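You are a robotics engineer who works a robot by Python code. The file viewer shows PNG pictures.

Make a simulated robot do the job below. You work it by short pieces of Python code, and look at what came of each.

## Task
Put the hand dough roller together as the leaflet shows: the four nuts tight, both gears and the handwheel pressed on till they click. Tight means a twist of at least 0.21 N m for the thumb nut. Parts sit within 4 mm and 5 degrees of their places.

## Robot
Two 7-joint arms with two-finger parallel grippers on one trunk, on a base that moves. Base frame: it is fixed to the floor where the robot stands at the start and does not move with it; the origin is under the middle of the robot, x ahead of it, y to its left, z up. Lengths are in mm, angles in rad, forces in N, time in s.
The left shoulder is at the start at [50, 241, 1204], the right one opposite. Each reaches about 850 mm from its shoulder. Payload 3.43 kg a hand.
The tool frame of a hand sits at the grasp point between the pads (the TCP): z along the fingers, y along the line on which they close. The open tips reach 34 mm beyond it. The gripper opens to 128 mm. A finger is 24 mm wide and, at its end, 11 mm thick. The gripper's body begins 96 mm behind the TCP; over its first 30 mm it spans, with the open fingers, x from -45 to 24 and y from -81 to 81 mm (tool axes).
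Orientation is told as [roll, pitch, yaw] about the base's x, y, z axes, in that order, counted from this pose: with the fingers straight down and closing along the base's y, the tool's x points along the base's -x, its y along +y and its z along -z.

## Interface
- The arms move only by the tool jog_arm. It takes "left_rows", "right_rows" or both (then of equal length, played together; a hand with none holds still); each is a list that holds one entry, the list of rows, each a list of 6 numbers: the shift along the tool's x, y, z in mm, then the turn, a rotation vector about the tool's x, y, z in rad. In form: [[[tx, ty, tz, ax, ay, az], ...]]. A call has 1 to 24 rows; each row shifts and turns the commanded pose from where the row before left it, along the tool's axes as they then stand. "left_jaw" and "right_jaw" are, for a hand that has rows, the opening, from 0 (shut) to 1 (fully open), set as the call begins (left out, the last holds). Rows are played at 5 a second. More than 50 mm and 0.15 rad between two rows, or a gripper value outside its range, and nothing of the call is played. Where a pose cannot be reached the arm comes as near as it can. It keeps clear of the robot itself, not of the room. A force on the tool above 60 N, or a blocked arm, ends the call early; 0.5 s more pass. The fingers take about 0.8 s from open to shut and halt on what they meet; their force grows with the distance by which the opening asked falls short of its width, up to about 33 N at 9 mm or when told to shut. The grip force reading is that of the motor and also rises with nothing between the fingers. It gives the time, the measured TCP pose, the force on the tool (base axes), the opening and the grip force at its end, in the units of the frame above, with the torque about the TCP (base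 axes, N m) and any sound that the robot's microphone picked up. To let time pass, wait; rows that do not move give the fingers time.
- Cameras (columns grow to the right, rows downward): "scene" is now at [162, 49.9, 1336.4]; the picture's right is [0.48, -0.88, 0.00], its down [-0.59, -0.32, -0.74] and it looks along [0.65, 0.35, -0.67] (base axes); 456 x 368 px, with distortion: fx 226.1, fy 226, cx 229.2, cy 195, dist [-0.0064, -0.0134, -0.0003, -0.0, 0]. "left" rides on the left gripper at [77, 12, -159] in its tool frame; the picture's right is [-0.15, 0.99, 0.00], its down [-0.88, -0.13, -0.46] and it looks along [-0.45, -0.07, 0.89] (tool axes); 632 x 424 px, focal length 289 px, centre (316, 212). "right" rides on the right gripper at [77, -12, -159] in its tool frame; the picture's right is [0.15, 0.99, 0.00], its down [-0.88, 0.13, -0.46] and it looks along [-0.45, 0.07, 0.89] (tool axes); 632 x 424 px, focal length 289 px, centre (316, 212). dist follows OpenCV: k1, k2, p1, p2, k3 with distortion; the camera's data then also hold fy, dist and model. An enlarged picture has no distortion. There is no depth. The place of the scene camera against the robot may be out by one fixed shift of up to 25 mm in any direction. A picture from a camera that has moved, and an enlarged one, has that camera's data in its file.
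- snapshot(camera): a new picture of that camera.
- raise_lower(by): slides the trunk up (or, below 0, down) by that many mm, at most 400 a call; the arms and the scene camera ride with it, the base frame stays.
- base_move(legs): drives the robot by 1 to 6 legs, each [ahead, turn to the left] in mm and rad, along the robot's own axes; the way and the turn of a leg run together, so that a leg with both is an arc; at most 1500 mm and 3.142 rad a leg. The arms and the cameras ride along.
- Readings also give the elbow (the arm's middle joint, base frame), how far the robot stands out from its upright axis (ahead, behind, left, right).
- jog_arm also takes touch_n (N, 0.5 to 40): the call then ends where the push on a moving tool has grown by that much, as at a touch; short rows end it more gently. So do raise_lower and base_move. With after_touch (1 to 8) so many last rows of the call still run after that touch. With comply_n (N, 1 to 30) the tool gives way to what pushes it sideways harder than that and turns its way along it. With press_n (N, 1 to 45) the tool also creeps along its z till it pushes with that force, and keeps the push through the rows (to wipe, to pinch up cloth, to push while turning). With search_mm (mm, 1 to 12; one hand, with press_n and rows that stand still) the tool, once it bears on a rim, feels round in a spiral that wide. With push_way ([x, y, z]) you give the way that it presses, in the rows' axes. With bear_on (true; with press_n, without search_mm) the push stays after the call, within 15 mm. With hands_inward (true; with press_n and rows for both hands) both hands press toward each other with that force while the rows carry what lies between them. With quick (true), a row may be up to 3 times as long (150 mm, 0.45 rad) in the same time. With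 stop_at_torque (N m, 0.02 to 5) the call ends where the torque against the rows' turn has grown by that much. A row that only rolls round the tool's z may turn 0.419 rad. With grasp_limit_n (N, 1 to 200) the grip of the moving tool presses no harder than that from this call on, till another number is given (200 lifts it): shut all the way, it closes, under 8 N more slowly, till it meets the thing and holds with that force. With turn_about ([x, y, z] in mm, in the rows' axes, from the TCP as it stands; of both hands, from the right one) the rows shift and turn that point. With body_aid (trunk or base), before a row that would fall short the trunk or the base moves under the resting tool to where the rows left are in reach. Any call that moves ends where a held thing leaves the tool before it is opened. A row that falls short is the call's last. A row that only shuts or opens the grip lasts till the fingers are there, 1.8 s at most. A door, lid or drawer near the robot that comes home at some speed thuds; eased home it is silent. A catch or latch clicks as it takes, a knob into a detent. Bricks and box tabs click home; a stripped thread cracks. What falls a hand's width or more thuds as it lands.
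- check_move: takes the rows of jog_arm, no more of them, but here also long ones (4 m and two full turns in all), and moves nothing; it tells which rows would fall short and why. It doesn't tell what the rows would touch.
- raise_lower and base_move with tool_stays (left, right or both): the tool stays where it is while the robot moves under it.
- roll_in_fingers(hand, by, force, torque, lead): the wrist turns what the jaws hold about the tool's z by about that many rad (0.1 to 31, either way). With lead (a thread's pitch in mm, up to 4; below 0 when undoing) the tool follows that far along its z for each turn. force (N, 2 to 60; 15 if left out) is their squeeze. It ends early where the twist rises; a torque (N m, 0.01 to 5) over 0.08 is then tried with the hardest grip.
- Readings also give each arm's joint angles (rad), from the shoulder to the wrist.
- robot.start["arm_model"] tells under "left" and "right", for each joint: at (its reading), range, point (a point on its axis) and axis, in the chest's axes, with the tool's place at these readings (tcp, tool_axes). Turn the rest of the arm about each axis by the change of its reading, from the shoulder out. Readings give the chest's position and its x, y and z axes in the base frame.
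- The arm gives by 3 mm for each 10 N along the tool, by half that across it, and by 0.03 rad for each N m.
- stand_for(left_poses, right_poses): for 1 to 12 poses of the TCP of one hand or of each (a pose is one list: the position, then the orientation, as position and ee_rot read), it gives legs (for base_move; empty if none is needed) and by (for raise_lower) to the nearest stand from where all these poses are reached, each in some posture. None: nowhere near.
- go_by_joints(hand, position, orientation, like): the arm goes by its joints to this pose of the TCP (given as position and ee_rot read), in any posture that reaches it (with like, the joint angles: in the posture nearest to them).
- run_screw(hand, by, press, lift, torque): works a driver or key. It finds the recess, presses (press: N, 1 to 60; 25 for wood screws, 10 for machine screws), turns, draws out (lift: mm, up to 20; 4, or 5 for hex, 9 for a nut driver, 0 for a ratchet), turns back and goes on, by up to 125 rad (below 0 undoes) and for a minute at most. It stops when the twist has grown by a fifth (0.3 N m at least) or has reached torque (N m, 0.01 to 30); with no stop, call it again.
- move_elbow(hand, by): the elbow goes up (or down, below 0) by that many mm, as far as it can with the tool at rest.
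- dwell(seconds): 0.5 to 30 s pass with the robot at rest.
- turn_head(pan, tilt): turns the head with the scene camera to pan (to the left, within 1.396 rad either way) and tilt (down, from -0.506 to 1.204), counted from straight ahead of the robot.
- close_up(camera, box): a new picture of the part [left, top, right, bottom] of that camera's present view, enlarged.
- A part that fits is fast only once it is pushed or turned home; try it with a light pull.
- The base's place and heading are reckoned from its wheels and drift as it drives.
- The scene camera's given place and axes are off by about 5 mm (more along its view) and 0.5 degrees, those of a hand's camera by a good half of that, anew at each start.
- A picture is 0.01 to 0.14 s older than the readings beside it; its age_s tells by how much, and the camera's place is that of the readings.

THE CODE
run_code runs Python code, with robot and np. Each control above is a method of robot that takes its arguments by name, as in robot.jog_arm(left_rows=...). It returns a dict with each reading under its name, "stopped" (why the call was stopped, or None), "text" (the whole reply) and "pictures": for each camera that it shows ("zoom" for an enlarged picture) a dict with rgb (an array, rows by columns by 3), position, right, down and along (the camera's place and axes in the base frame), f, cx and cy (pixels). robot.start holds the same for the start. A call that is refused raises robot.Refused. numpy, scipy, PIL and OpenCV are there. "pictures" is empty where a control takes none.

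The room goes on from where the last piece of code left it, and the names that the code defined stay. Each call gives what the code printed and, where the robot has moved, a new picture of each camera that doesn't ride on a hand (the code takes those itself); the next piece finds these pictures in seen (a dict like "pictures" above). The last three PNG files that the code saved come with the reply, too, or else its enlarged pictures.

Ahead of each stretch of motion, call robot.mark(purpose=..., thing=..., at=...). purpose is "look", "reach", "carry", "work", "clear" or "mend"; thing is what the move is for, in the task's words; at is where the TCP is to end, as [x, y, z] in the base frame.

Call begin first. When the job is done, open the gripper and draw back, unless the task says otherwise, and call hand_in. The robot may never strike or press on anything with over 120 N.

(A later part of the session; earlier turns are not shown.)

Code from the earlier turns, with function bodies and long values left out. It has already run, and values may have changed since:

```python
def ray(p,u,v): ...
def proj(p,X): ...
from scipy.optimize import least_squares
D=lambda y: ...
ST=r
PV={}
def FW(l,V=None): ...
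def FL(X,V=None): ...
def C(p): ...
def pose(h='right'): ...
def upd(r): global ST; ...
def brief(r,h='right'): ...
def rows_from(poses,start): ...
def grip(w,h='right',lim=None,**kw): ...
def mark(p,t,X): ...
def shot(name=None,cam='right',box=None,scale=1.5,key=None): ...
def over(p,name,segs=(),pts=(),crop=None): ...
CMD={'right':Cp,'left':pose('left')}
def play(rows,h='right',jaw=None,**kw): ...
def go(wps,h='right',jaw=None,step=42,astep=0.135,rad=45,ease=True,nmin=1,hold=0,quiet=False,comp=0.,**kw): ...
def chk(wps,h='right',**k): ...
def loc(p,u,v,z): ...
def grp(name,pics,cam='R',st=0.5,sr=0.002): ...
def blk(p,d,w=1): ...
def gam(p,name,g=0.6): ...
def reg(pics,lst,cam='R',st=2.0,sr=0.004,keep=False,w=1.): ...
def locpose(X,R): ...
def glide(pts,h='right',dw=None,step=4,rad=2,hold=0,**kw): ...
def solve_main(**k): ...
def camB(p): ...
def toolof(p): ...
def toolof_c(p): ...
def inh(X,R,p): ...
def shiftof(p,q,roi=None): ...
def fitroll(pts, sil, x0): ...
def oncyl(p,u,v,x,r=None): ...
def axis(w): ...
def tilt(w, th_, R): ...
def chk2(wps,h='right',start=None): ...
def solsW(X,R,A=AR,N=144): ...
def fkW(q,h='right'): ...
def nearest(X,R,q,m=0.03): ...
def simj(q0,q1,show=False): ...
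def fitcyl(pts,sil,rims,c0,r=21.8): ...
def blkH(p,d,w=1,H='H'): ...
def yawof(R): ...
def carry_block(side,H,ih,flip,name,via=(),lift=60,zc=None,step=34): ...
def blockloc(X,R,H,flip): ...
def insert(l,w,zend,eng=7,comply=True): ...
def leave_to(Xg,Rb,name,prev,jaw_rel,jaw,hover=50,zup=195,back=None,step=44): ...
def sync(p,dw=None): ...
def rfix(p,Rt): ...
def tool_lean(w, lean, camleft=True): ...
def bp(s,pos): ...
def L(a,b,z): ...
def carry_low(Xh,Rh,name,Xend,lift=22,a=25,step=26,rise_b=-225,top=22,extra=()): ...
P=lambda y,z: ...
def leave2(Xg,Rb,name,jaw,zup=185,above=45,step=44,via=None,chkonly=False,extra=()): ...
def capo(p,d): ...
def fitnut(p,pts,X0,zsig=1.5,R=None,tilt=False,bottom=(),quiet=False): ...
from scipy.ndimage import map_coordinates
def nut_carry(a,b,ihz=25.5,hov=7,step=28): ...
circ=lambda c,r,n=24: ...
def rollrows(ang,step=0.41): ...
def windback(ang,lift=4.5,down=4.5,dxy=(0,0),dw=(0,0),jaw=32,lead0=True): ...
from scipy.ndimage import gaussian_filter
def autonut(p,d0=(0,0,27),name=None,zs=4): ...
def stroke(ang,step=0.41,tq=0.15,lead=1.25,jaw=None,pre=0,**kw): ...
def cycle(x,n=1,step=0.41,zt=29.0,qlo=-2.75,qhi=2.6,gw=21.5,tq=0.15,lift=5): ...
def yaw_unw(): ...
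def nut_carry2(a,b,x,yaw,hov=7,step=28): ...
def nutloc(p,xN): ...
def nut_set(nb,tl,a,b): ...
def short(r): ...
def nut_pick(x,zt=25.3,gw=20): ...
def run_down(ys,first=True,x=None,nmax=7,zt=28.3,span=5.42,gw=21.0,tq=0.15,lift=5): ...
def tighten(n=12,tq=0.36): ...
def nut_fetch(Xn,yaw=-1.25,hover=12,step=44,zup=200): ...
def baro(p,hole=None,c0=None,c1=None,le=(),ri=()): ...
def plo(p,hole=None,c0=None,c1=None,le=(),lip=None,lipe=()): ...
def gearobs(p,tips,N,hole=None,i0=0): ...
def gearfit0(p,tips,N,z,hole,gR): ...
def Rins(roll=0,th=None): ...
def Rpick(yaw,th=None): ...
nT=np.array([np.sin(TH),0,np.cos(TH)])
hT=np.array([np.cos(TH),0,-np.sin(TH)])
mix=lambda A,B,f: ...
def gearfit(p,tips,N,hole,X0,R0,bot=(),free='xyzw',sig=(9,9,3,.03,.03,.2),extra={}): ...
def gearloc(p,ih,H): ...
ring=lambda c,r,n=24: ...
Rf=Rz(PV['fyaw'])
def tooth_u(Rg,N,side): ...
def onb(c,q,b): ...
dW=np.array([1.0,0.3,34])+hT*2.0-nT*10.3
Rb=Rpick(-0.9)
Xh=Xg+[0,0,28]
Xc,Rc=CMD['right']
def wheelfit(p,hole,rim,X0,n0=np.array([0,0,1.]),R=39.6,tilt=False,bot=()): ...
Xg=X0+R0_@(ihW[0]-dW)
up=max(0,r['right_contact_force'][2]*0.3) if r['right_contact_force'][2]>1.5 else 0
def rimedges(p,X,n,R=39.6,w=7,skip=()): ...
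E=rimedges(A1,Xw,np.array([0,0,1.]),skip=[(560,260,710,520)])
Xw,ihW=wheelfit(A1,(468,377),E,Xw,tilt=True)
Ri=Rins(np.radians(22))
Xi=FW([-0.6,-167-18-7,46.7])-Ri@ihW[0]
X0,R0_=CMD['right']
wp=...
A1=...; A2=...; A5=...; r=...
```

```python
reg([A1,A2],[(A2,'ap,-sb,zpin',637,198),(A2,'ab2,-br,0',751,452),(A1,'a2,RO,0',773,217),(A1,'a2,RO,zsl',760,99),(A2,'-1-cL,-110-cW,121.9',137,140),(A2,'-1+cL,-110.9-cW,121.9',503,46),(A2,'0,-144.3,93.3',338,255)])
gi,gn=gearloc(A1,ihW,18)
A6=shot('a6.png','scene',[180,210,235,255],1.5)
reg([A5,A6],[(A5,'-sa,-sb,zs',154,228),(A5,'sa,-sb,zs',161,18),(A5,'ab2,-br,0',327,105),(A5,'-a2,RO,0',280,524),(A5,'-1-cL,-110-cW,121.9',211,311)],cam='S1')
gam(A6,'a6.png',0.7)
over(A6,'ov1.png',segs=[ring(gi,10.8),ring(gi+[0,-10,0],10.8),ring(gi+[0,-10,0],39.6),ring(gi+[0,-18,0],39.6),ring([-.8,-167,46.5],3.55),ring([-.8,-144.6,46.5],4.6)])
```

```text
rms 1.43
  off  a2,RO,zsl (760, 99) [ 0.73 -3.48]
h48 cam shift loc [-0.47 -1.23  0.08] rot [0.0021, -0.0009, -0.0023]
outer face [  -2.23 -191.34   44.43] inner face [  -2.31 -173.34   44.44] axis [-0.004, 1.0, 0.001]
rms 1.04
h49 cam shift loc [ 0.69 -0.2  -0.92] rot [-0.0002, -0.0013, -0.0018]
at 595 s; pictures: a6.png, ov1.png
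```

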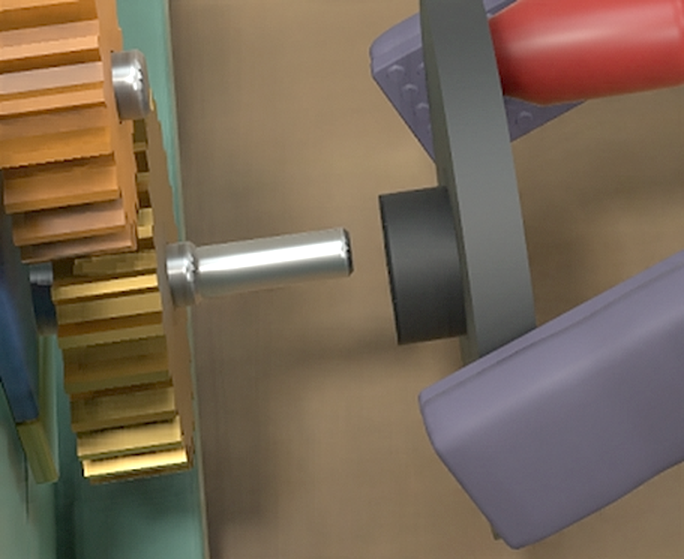

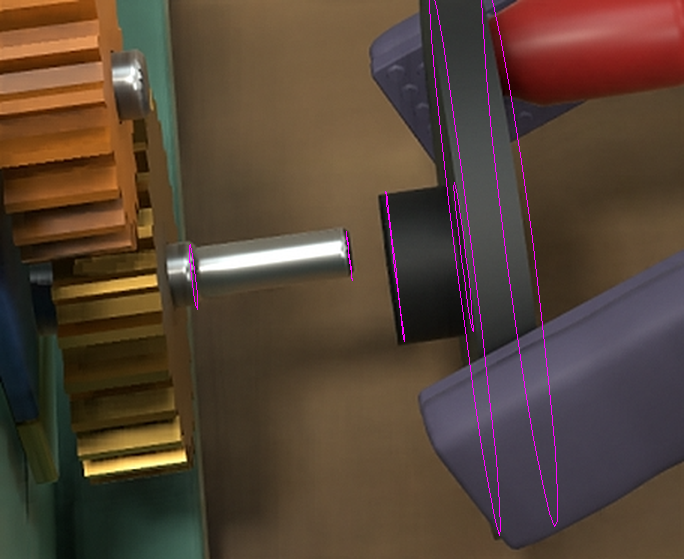

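```python
r=glide([(2.0,1.5,2.8),(2.0,17,2.8)],touch_n=3.5,step=2.8,rad=1)
A6=shot('a6.png','scene',[180,210,235,255],1.5); gam(A6,'a6.png',0.7)
A1=shot('a1.png','right',[225,115,415,255],1.5); gam(A1,'a1.png',0.55)
```

```text
t 596.7 stop: stopped in row 5 (right hand): the force on the tool changed by as much as was asked; the commanded pose now lies on the row's line, as far along as the tool got | pos [479.3 409.8 981.6] loc [   6.12 -202.87   57.76] rot [-0.765, 0.999, -1.949] F [-0.2, 0.3, -0.4] M [-0.02, -0.01, 0.0] w 77.1 gf 26.7
   q [1.281, 1.682, -1.782, 2.231, -0.421, 0.62, -1.304] elbow [504.3, -48.0, 1197.5] base [99.6, 327.4, 0.757] chest [100.5, 328.2, 1198.1]
   >> right joints allow a turn about the tool's z of: [4.363, -1.745]
   >> stopped in row 5 (right hand): the force on the tool changed by as much as was asked; the commanded pose now lies on the row's line, as far along as the tool got
   moved(loc) [2.93 7.57 2.4 ] [0.0, 0.0, 0.0] F loc [-0.1   0.35 -0.4 ] M loc [-0.02 -0.    0.  ]
at 597 s; pictures: scene, a6.png, a1.png
```

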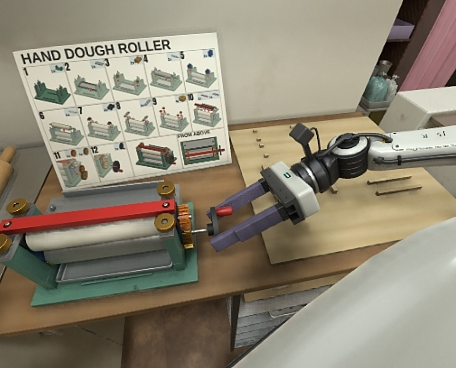

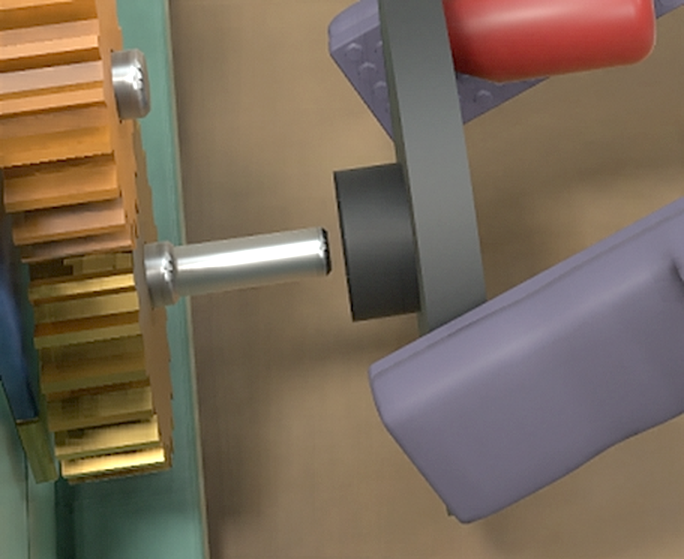

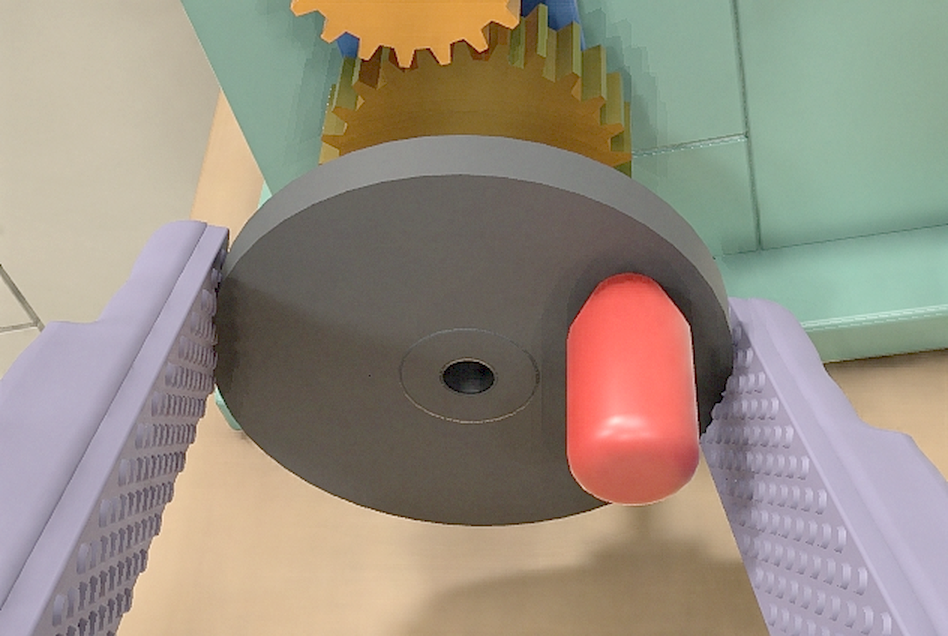

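```python
A2=shot('a2.png','right',[220,0,500,240],1.5); gam(A2,'a2.png',0.8)
A4=shot('a4.png','right',[270,110,370,170],1.5); gam(A4,'a4.png',0.7)
```

```text
at 597 s; pictures: a2.png, a4.png
```

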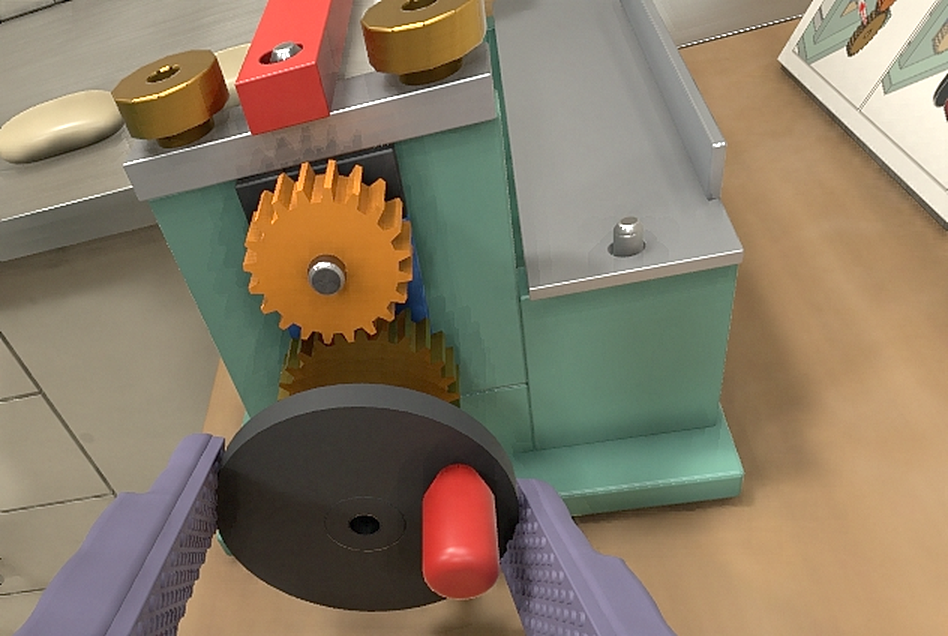

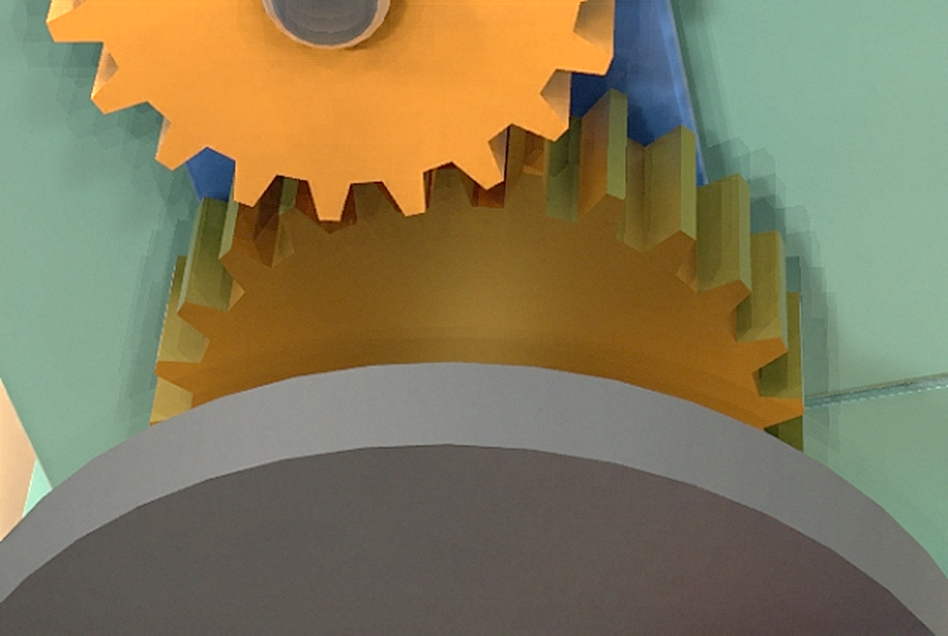

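```python
reg([A1,A2,A4],[(A2,'ap,-sb,zpin',629,221),(A2,'ab2,-br,0',744,471),(A1,'a2,RO,0',761,250),(A1,'a2,RO,zsl',746,135),(A2,'-1-cL,-110-cW,121.9',124,165),(A2,'-1+cL,-110.9-cW,121.9',491,70),(A2,'0,-144.3,93.3',326,280)])
gi,gn=gearloc(A1,ihW,18)
PV['gR']=27.22; Rg0=Rf@np.array([[1,0,0],[0,0,-1],[0,1,0.]])
Xg_,Rg_,_,_=gearfit(A4,[(157,369),(182,307),(224,255),None,None,None,None,(616,199),(686,236),(745,288),(785,346),(803,407)],26,None,FW([-0.6,-137.3,46.6]),Rg0,bot=[(7,(620,93)),(8,(688,128)),(9,(743,177)),(10,(780,233))],sig=(3,3,3,.03,.03,.3))
print('gear centre',FL(Xg_))
# the two sight planes: hand camera through the hole, scene camera through the hub
reg([A6],[(A6,'0,-144.3,93.3',143,83)],cam='S1')
def plane(c,q):
    o,d=ray(c,*q); o=FL(o); d=Rf.T@d; n=np.cross(d,[0,1,0]); n/=np.linalg.norm(n); return n[[0,2]],(n@o)
n1,c1=plane(C(A1),(468,376.5)); n2,c2=plane(C(A6),(345,246)); n3,c3=plane(C(A6),(326,251.5))
s=FL(Xg_)[[0,2]]; print(n1,n2,'offsets',c1-n1@s,(c2-n2@s)-(c3-n3@s))
print('hub minus shaft (a,z)',np.linalg.solve(np.array([n1,n2]),[c1-n1@s,(c2-n2@s)-(c3-n3@s)]))
```

```text
rms 1.61
  off  a2,RO,zsl (746, 135) [ 1.16 -4.97]
h50 cam shift loc [ 0.13 -0.45 -0.64] rot [0.0036, 0.0007, -0.0001]
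outer face [   0.89 -184.96   46.79] inner face [   0.83 -166.96   46.83] axis [-0.003, 1.0, 0.002]
fit rms 1.53 d [ 0.07 -0.6   1.25] [0.0, 0.0, 0.005] {} sd [0.061, 0.168, 0.237, 0.002]
  off ('gR*-0.7485107481711012,gR*-0.6631226582407952,-gH', 780, 233) [0.63 4.89]
top centre in hand [17.65 -0.84 63.66] axis in hand [0.418, 0.005, 0.908] closing line at tooth phase 0.57
gear centre [  -0.36 -138.55   47.15]
rms 0.01
h51 cam shift loc [-0.24 -0.55 -0.22] rot [-0.0004, 0.0009, -0.0001]
[ 0.96 -0.29] [0.85 0.53] offsets 1.2360471908087867 0.40675804540674676
hub minus shaft (a,z) [ 1.03 -0.87]
at 597 s; pictures: none, as the robot has not moved
```

```python
r=glide([(-1.1,0.3,0.7),(-1.1,14,0.7)],touch_n=5,step=2.4,rad=0.5)
A6=shot('a6.png','scene',[180,210,235,255],1.5); gam(A6,'a6.png',0.7)
A1=shot('a1.png','right',[225,115,415,255],1.5); gam(A1,'a1.png',0.55)
```

```text
t 598.5 stop: None | pos [473.3 421.  982.7] loc [   3.64 -190.41   58.86] rot [-0.764, 1.002, -1.948] F [2.7, 0.4, -0.2] M [0.02, 0.0, -0.06] w 77.1 gf 27.5
   q [1.274, 1.648, -1.772, 2.25, -0.442, 0.571, -1.267] elbow [513.5, -41.8, 1194.6] base [99.6, 327.4, 0.757] chest [100.6, 328.2, 1198.1]
   >> right joints allow a turn about the tool's z of: [4.363, -1.745]
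   moved(loc) [-2.48 12.46  1.1 ] [0.002, -0.002, 0.0] F loc [ 2.7 -0.4 -0.2] M loc [ 0.02 -0.01 -0.06]
at 599 s; pictures: scene, a6.png, a1.png
```

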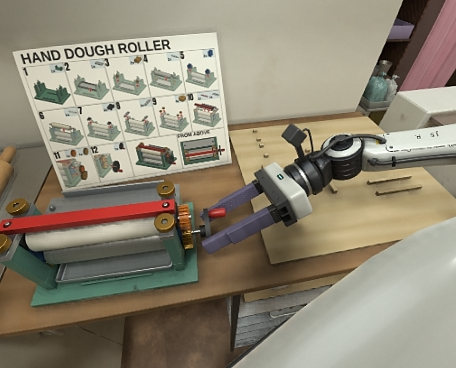

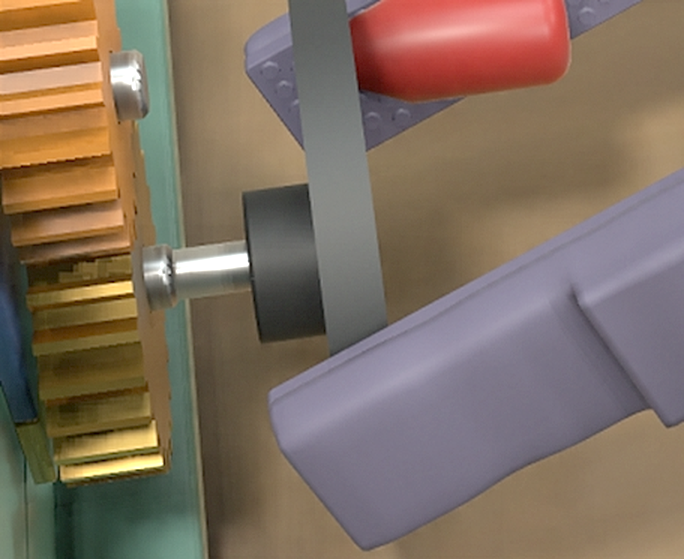

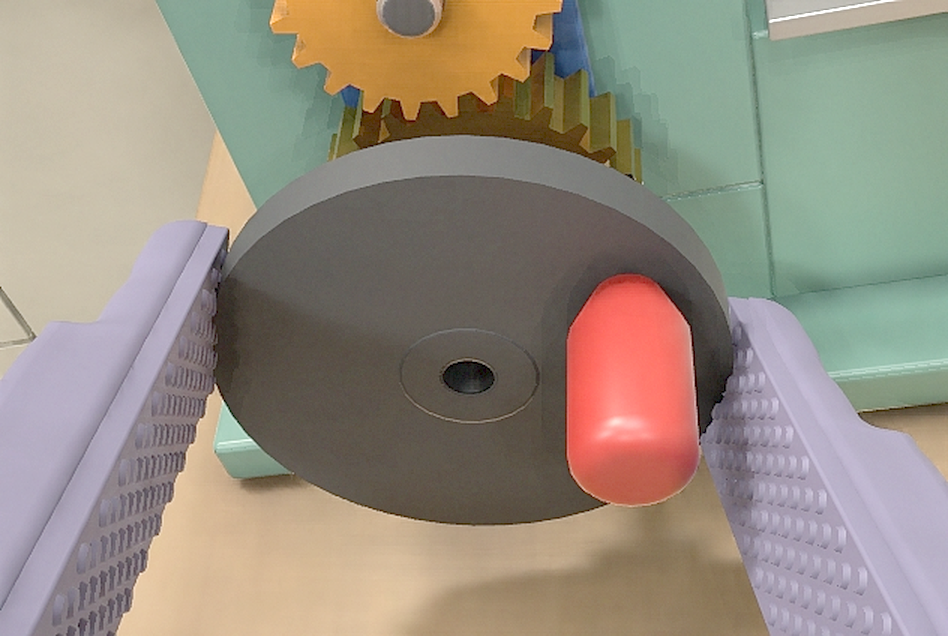

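```python
mark('work','handwheel',pose()[0]+Rf@[0,12,0])
r=glide([(0.8,18.5,0)],touch_n=14,step=2.7)
A6=shot('a6.png','scene',[180,210,235,255],1.5); gam(A6,'a6.png',0.7)
A1=shot('a1.png','right',[225,115,415,255],1.5); gam(A1,'a1.png',0.55)
```

```text
t 600.2 stop: None | pos [471.4 433.4 983.3] loc [   5.44 -177.99   59.46] rot [-0.758, 0.998, -1.948] F [1.8, -10.9, 1.7] M [-0.13, -0.03, -0.01] w 77.0 gf 27.6
   q [1.272, 1.606, -1.758, 2.255, -0.478, 0.531, -1.211] elbow [518.8, -32.4, 1192.4] base [99.6, 327.2, 0.757] chest [99.2, 326.7, 1198.6]
   >> right joints allow a turn about the tool's z of: [4.189, -1.745]
   >> heard: snap
   moved(loc) [ 1.79 12.42  0.6 ] [-0.005, -0.0, -0.005] F loc [ -1.45 -10.95   1.7 ] M loc [-0.13  0.01 -0.01]
at 600 s; pictures: scene, a6.png, a1.png
```

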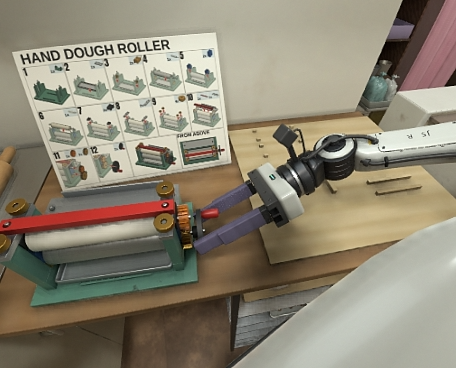

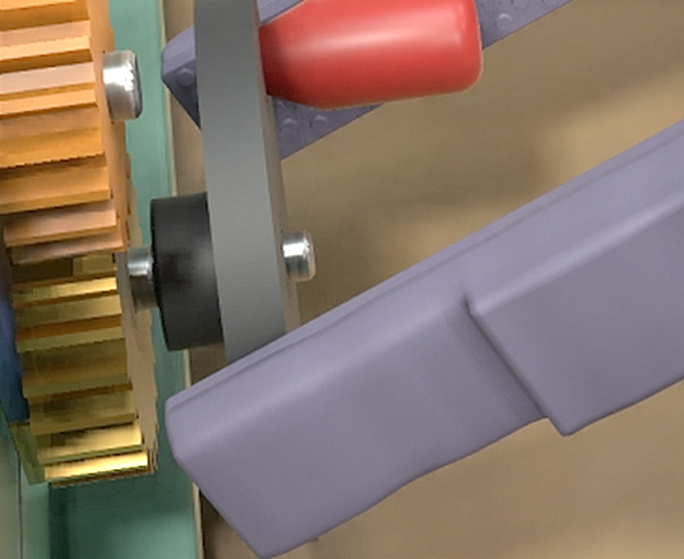

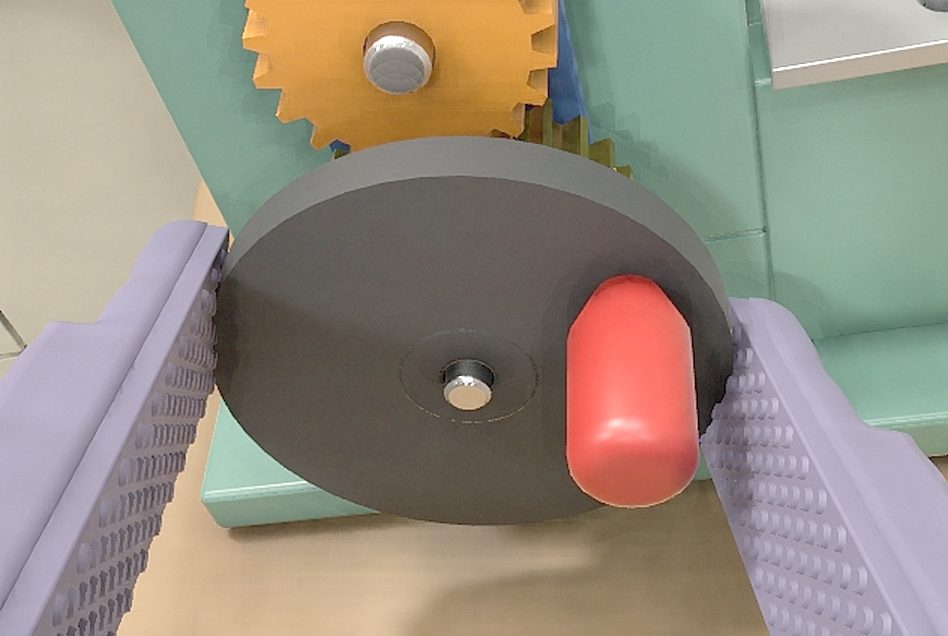

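```python
r=glide([(-0.3,-10.2,0)],step=3.4,hold=2)
A6=shot('a6.png','scene',[170,200,235,255],1.5); gam(A6,'a6.png',0.7)
A1=shot('a1.png','right',[225,115,415,255],1.5); gam(A1,'a1.png',0.55)
```

```text
t 601.5 stop: None | pos [471.9 428.9 982.9] loc [   4.6  -182.44   59.06] rot [-0.762, 0.999, -1.949] F [-0.9, 1.8, -4.1] M [-0.04, -0.04, -0.13] w 77.0 gf 26.8
   q [1.267, 1.623, -1.756, 2.251, -0.459, 0.548, -1.236] elbow [517.6, -39.3, 1193.3] base [99.6, 327.4, 0.757] chest [99.5, 328.7, 1197.3]
   >> right joints allow a turn about the tool's z of: [4.189, -1.745]
   moved(loc) [-0.83 -4.45 -0.4 ] [0.002, 0.001, 0.002] F loc [-0.34  1.98 -4.1 ] M loc [-0.05 -0.03 -0.13]
at 602 s; pictures: scene, a6.png, a1.png
```

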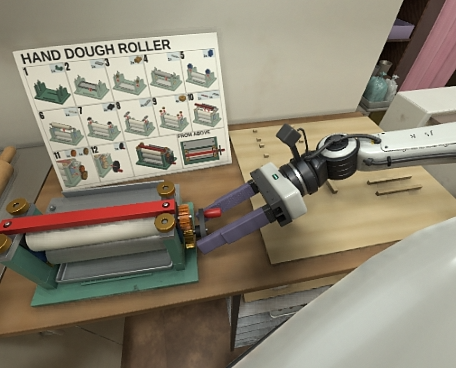

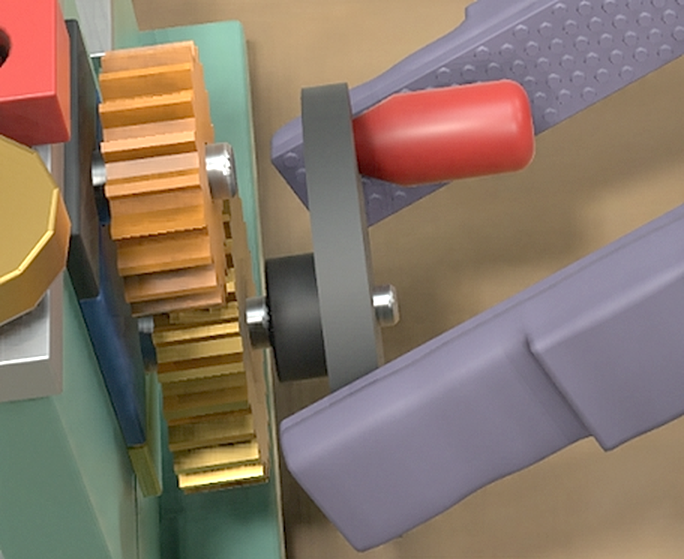

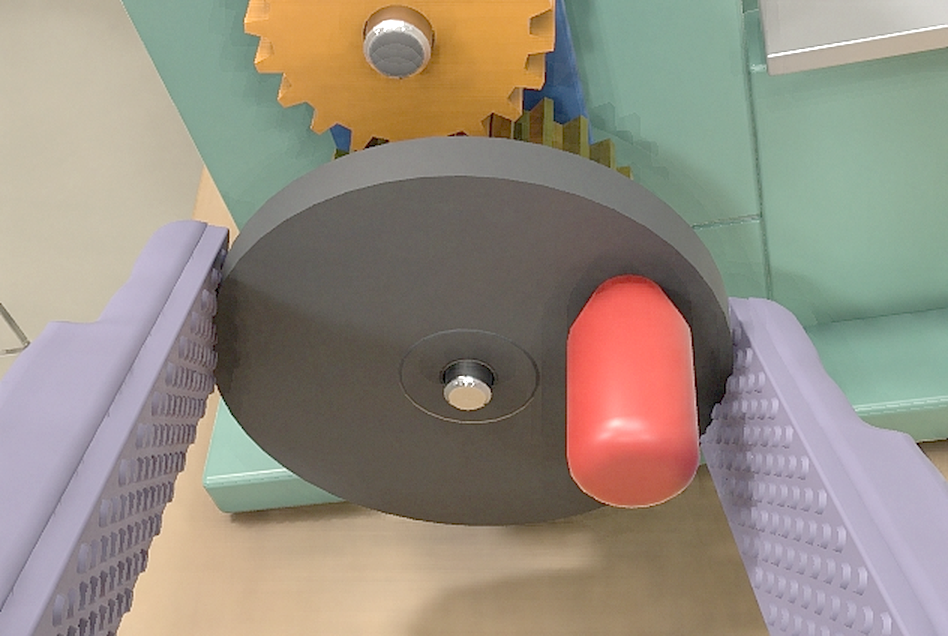

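```python
Xc,Rc=CMD['right']; Rend=mix(Rc,D(-1.275),.45)
wp=[(Xc+Rf@[4,-78,14],Rc),(FW([50,-330,170]),Rend)]
r=chk(wp)
if 'every row' in r['text']:
    mark('clear','handwheel',wp[-1][0]); grip(96)
    r=go(wp,rad=35,step=32,jaw=110)
    r=upd(robot.dwell(seconds=2)); print([l for l in r['text'].split('\n') if 'heard' in l])
    A3=shot('a3.png','scene',[0,160,235,315],1.5); gam(A3,'a3.png',0.7)
    A0=shot('a0.png','right',None,1.5); gam(A0,'a0.png',0.7)
    A6=shot('a6.png','scene',[150,180,235,270],1.5); gam(A6,'a6.png',0.7)
```

```text
7 rows: every row is in reach
t 602.3 stop: None | pos [472.6 428.9 984.2] loc [   5.27 -182.64   60.36] rot [-0.762, 0.999, -1.949] F [-0.1, 0.3, 0.4] M [0.03, -0.02, -0.02] w 95.8 gf 0.1
   q [1.269, 1.627, -1.754, 2.251, -0.461, 0.552, -1.232] elbow [517.4, -37.7, 1194.4] base [99.6, 327.4, 0.757] chest [99.4, 328.4, 1197.4]
   >> right joints allow a turn about the tool's z of: [4.189, -1.745]
t 605.0 stop: None | pos [ 558.7  301.3 1093. ] loc [  50.47 -329.79  169.16] rot [-0.262, 0.598, -1.477] F [-0.3, 0.3, -0.2] M [0.0, -0.01, -0.01] w 110.0 gf 0.0
   q [1.314, 1.815, -1.065, 2.096, -0.836, 1.419, -0.658] elbow [470.8, -69.4, 1219.9] base [99.6, 327.4, 0.757] chest [98.5, 328.9, 1197.8]
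   >> right joints allow a turn about the tool's z of: [4.538, -2.443]
   miss(loc) [ 0.47  0.21 -0.84] [0.001, 0.003, 0.002]
[]
at 607 s; pictures: scene, a3.png, a0.png, a6.png
```

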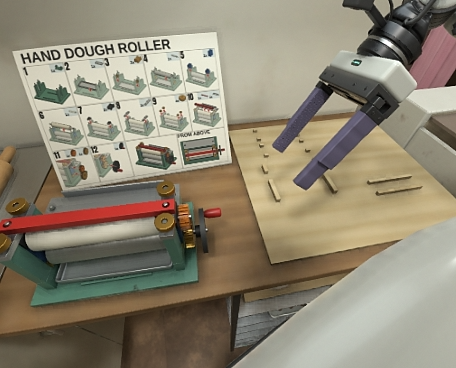

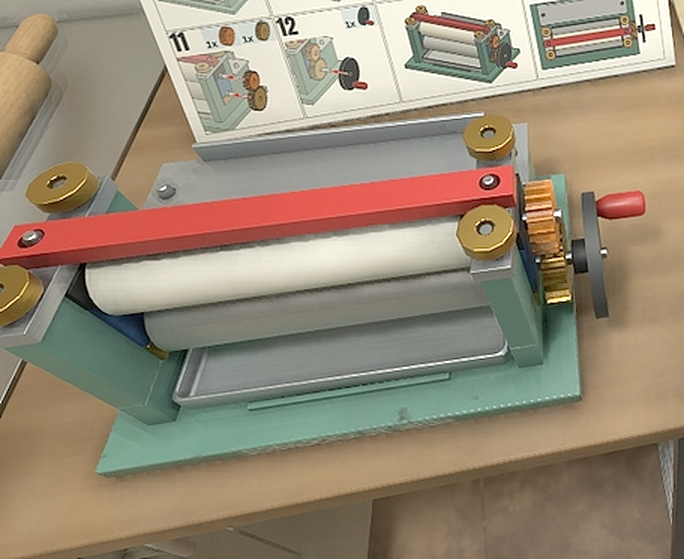

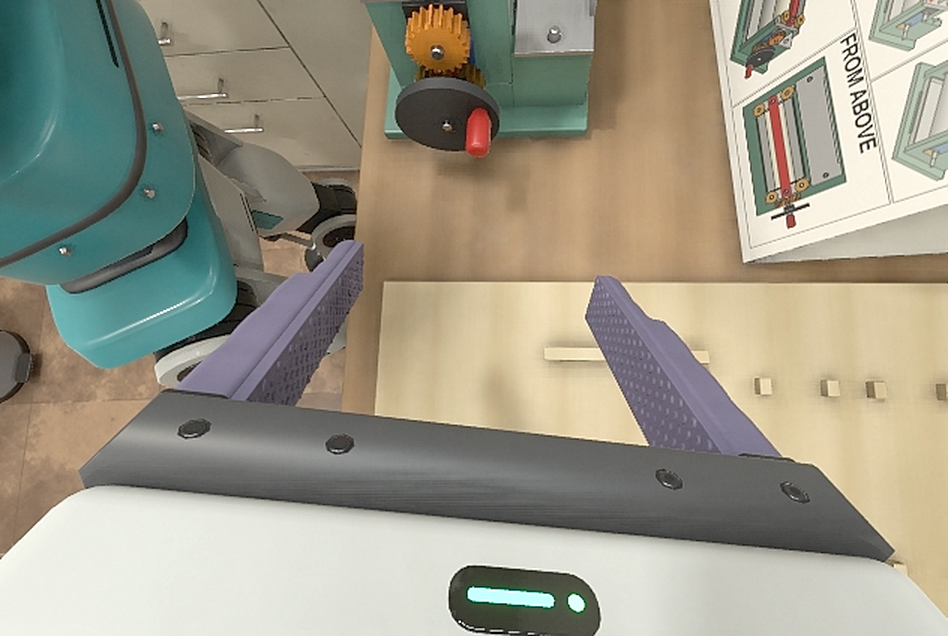

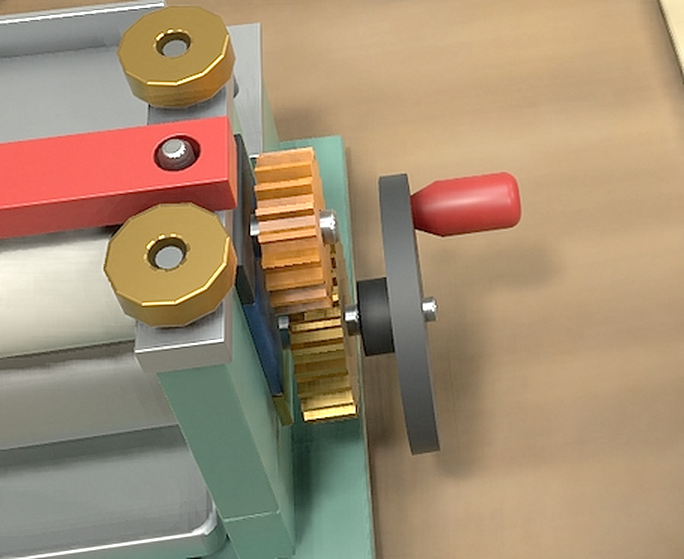

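```python
L1=shot('l1.png','scene',[125,125,230,180],1.5); gam(L1,'l1.png',0.9)
L2=shot('l2.png','left',None,1.5); gam(L2,'l2.png',0.7)
L3=shot('l3.png','right',[245,0,405,112],1.5); gam(L3,'l3.png',0.7)
reg([A6],[(A6,'-sa,-sb,zs',168,257),(A6,'sa,-sb,zs',176,47),(A6,'ab2,-br,0',343,137),(A6,'-1-cL,-110-cW,121.9',227,341)],cam='S1')
def on_axis(c,q,a,z):
    o,d=ray(c,*q); o=FL(o); d=Rf.T@d; t=((a-o[0])*d[0]+(z-o[2])*d[2])/(d[0]**2+d[2]**2); return o+d*t
print('white end',on_axis(C(A6),(337,225),0,93.3),'steel end',on_axis(C(A6),(435,308),-.6,46.6))
```

```text
rms 1.17
h52 cam shift loc [ 1.34  0.45 -4.78] rot [0.0048, -0.0018, 0.0002]
white end [   0.6  -143.31   93.74] steel end [   0.9  -165.44   47.56]
at 607 s; pictures: l1.png, l2.png, l3.png
```

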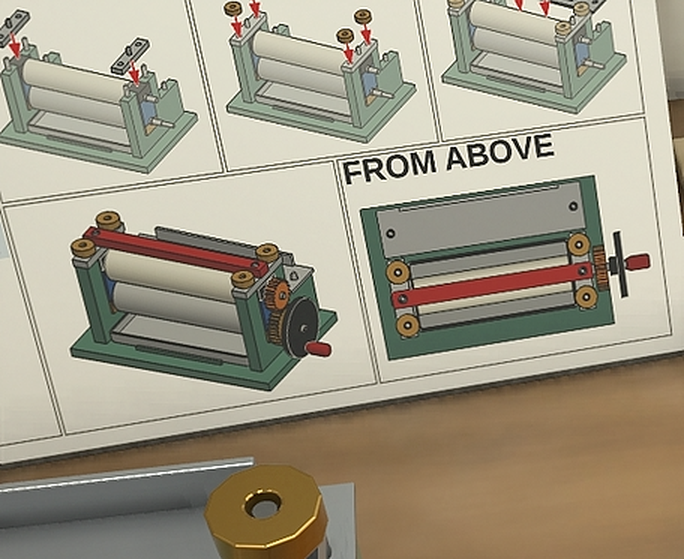

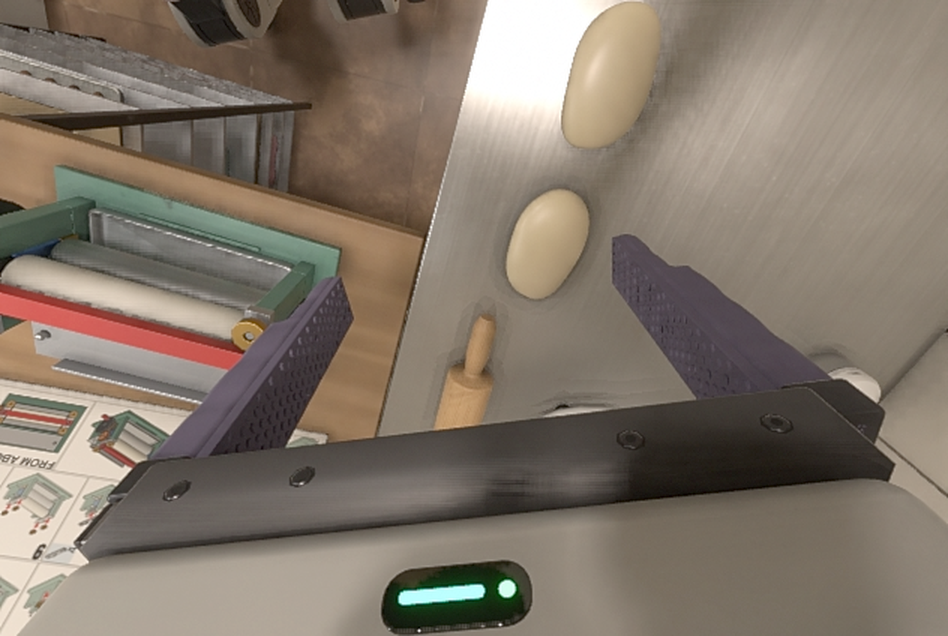

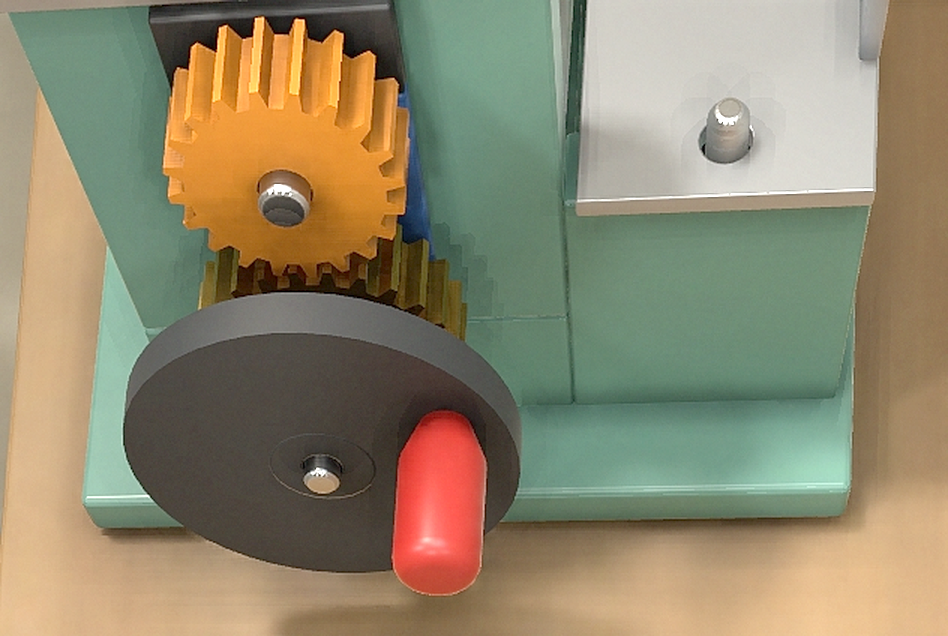

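Request:
hand_in()

```text
Handed in.
```

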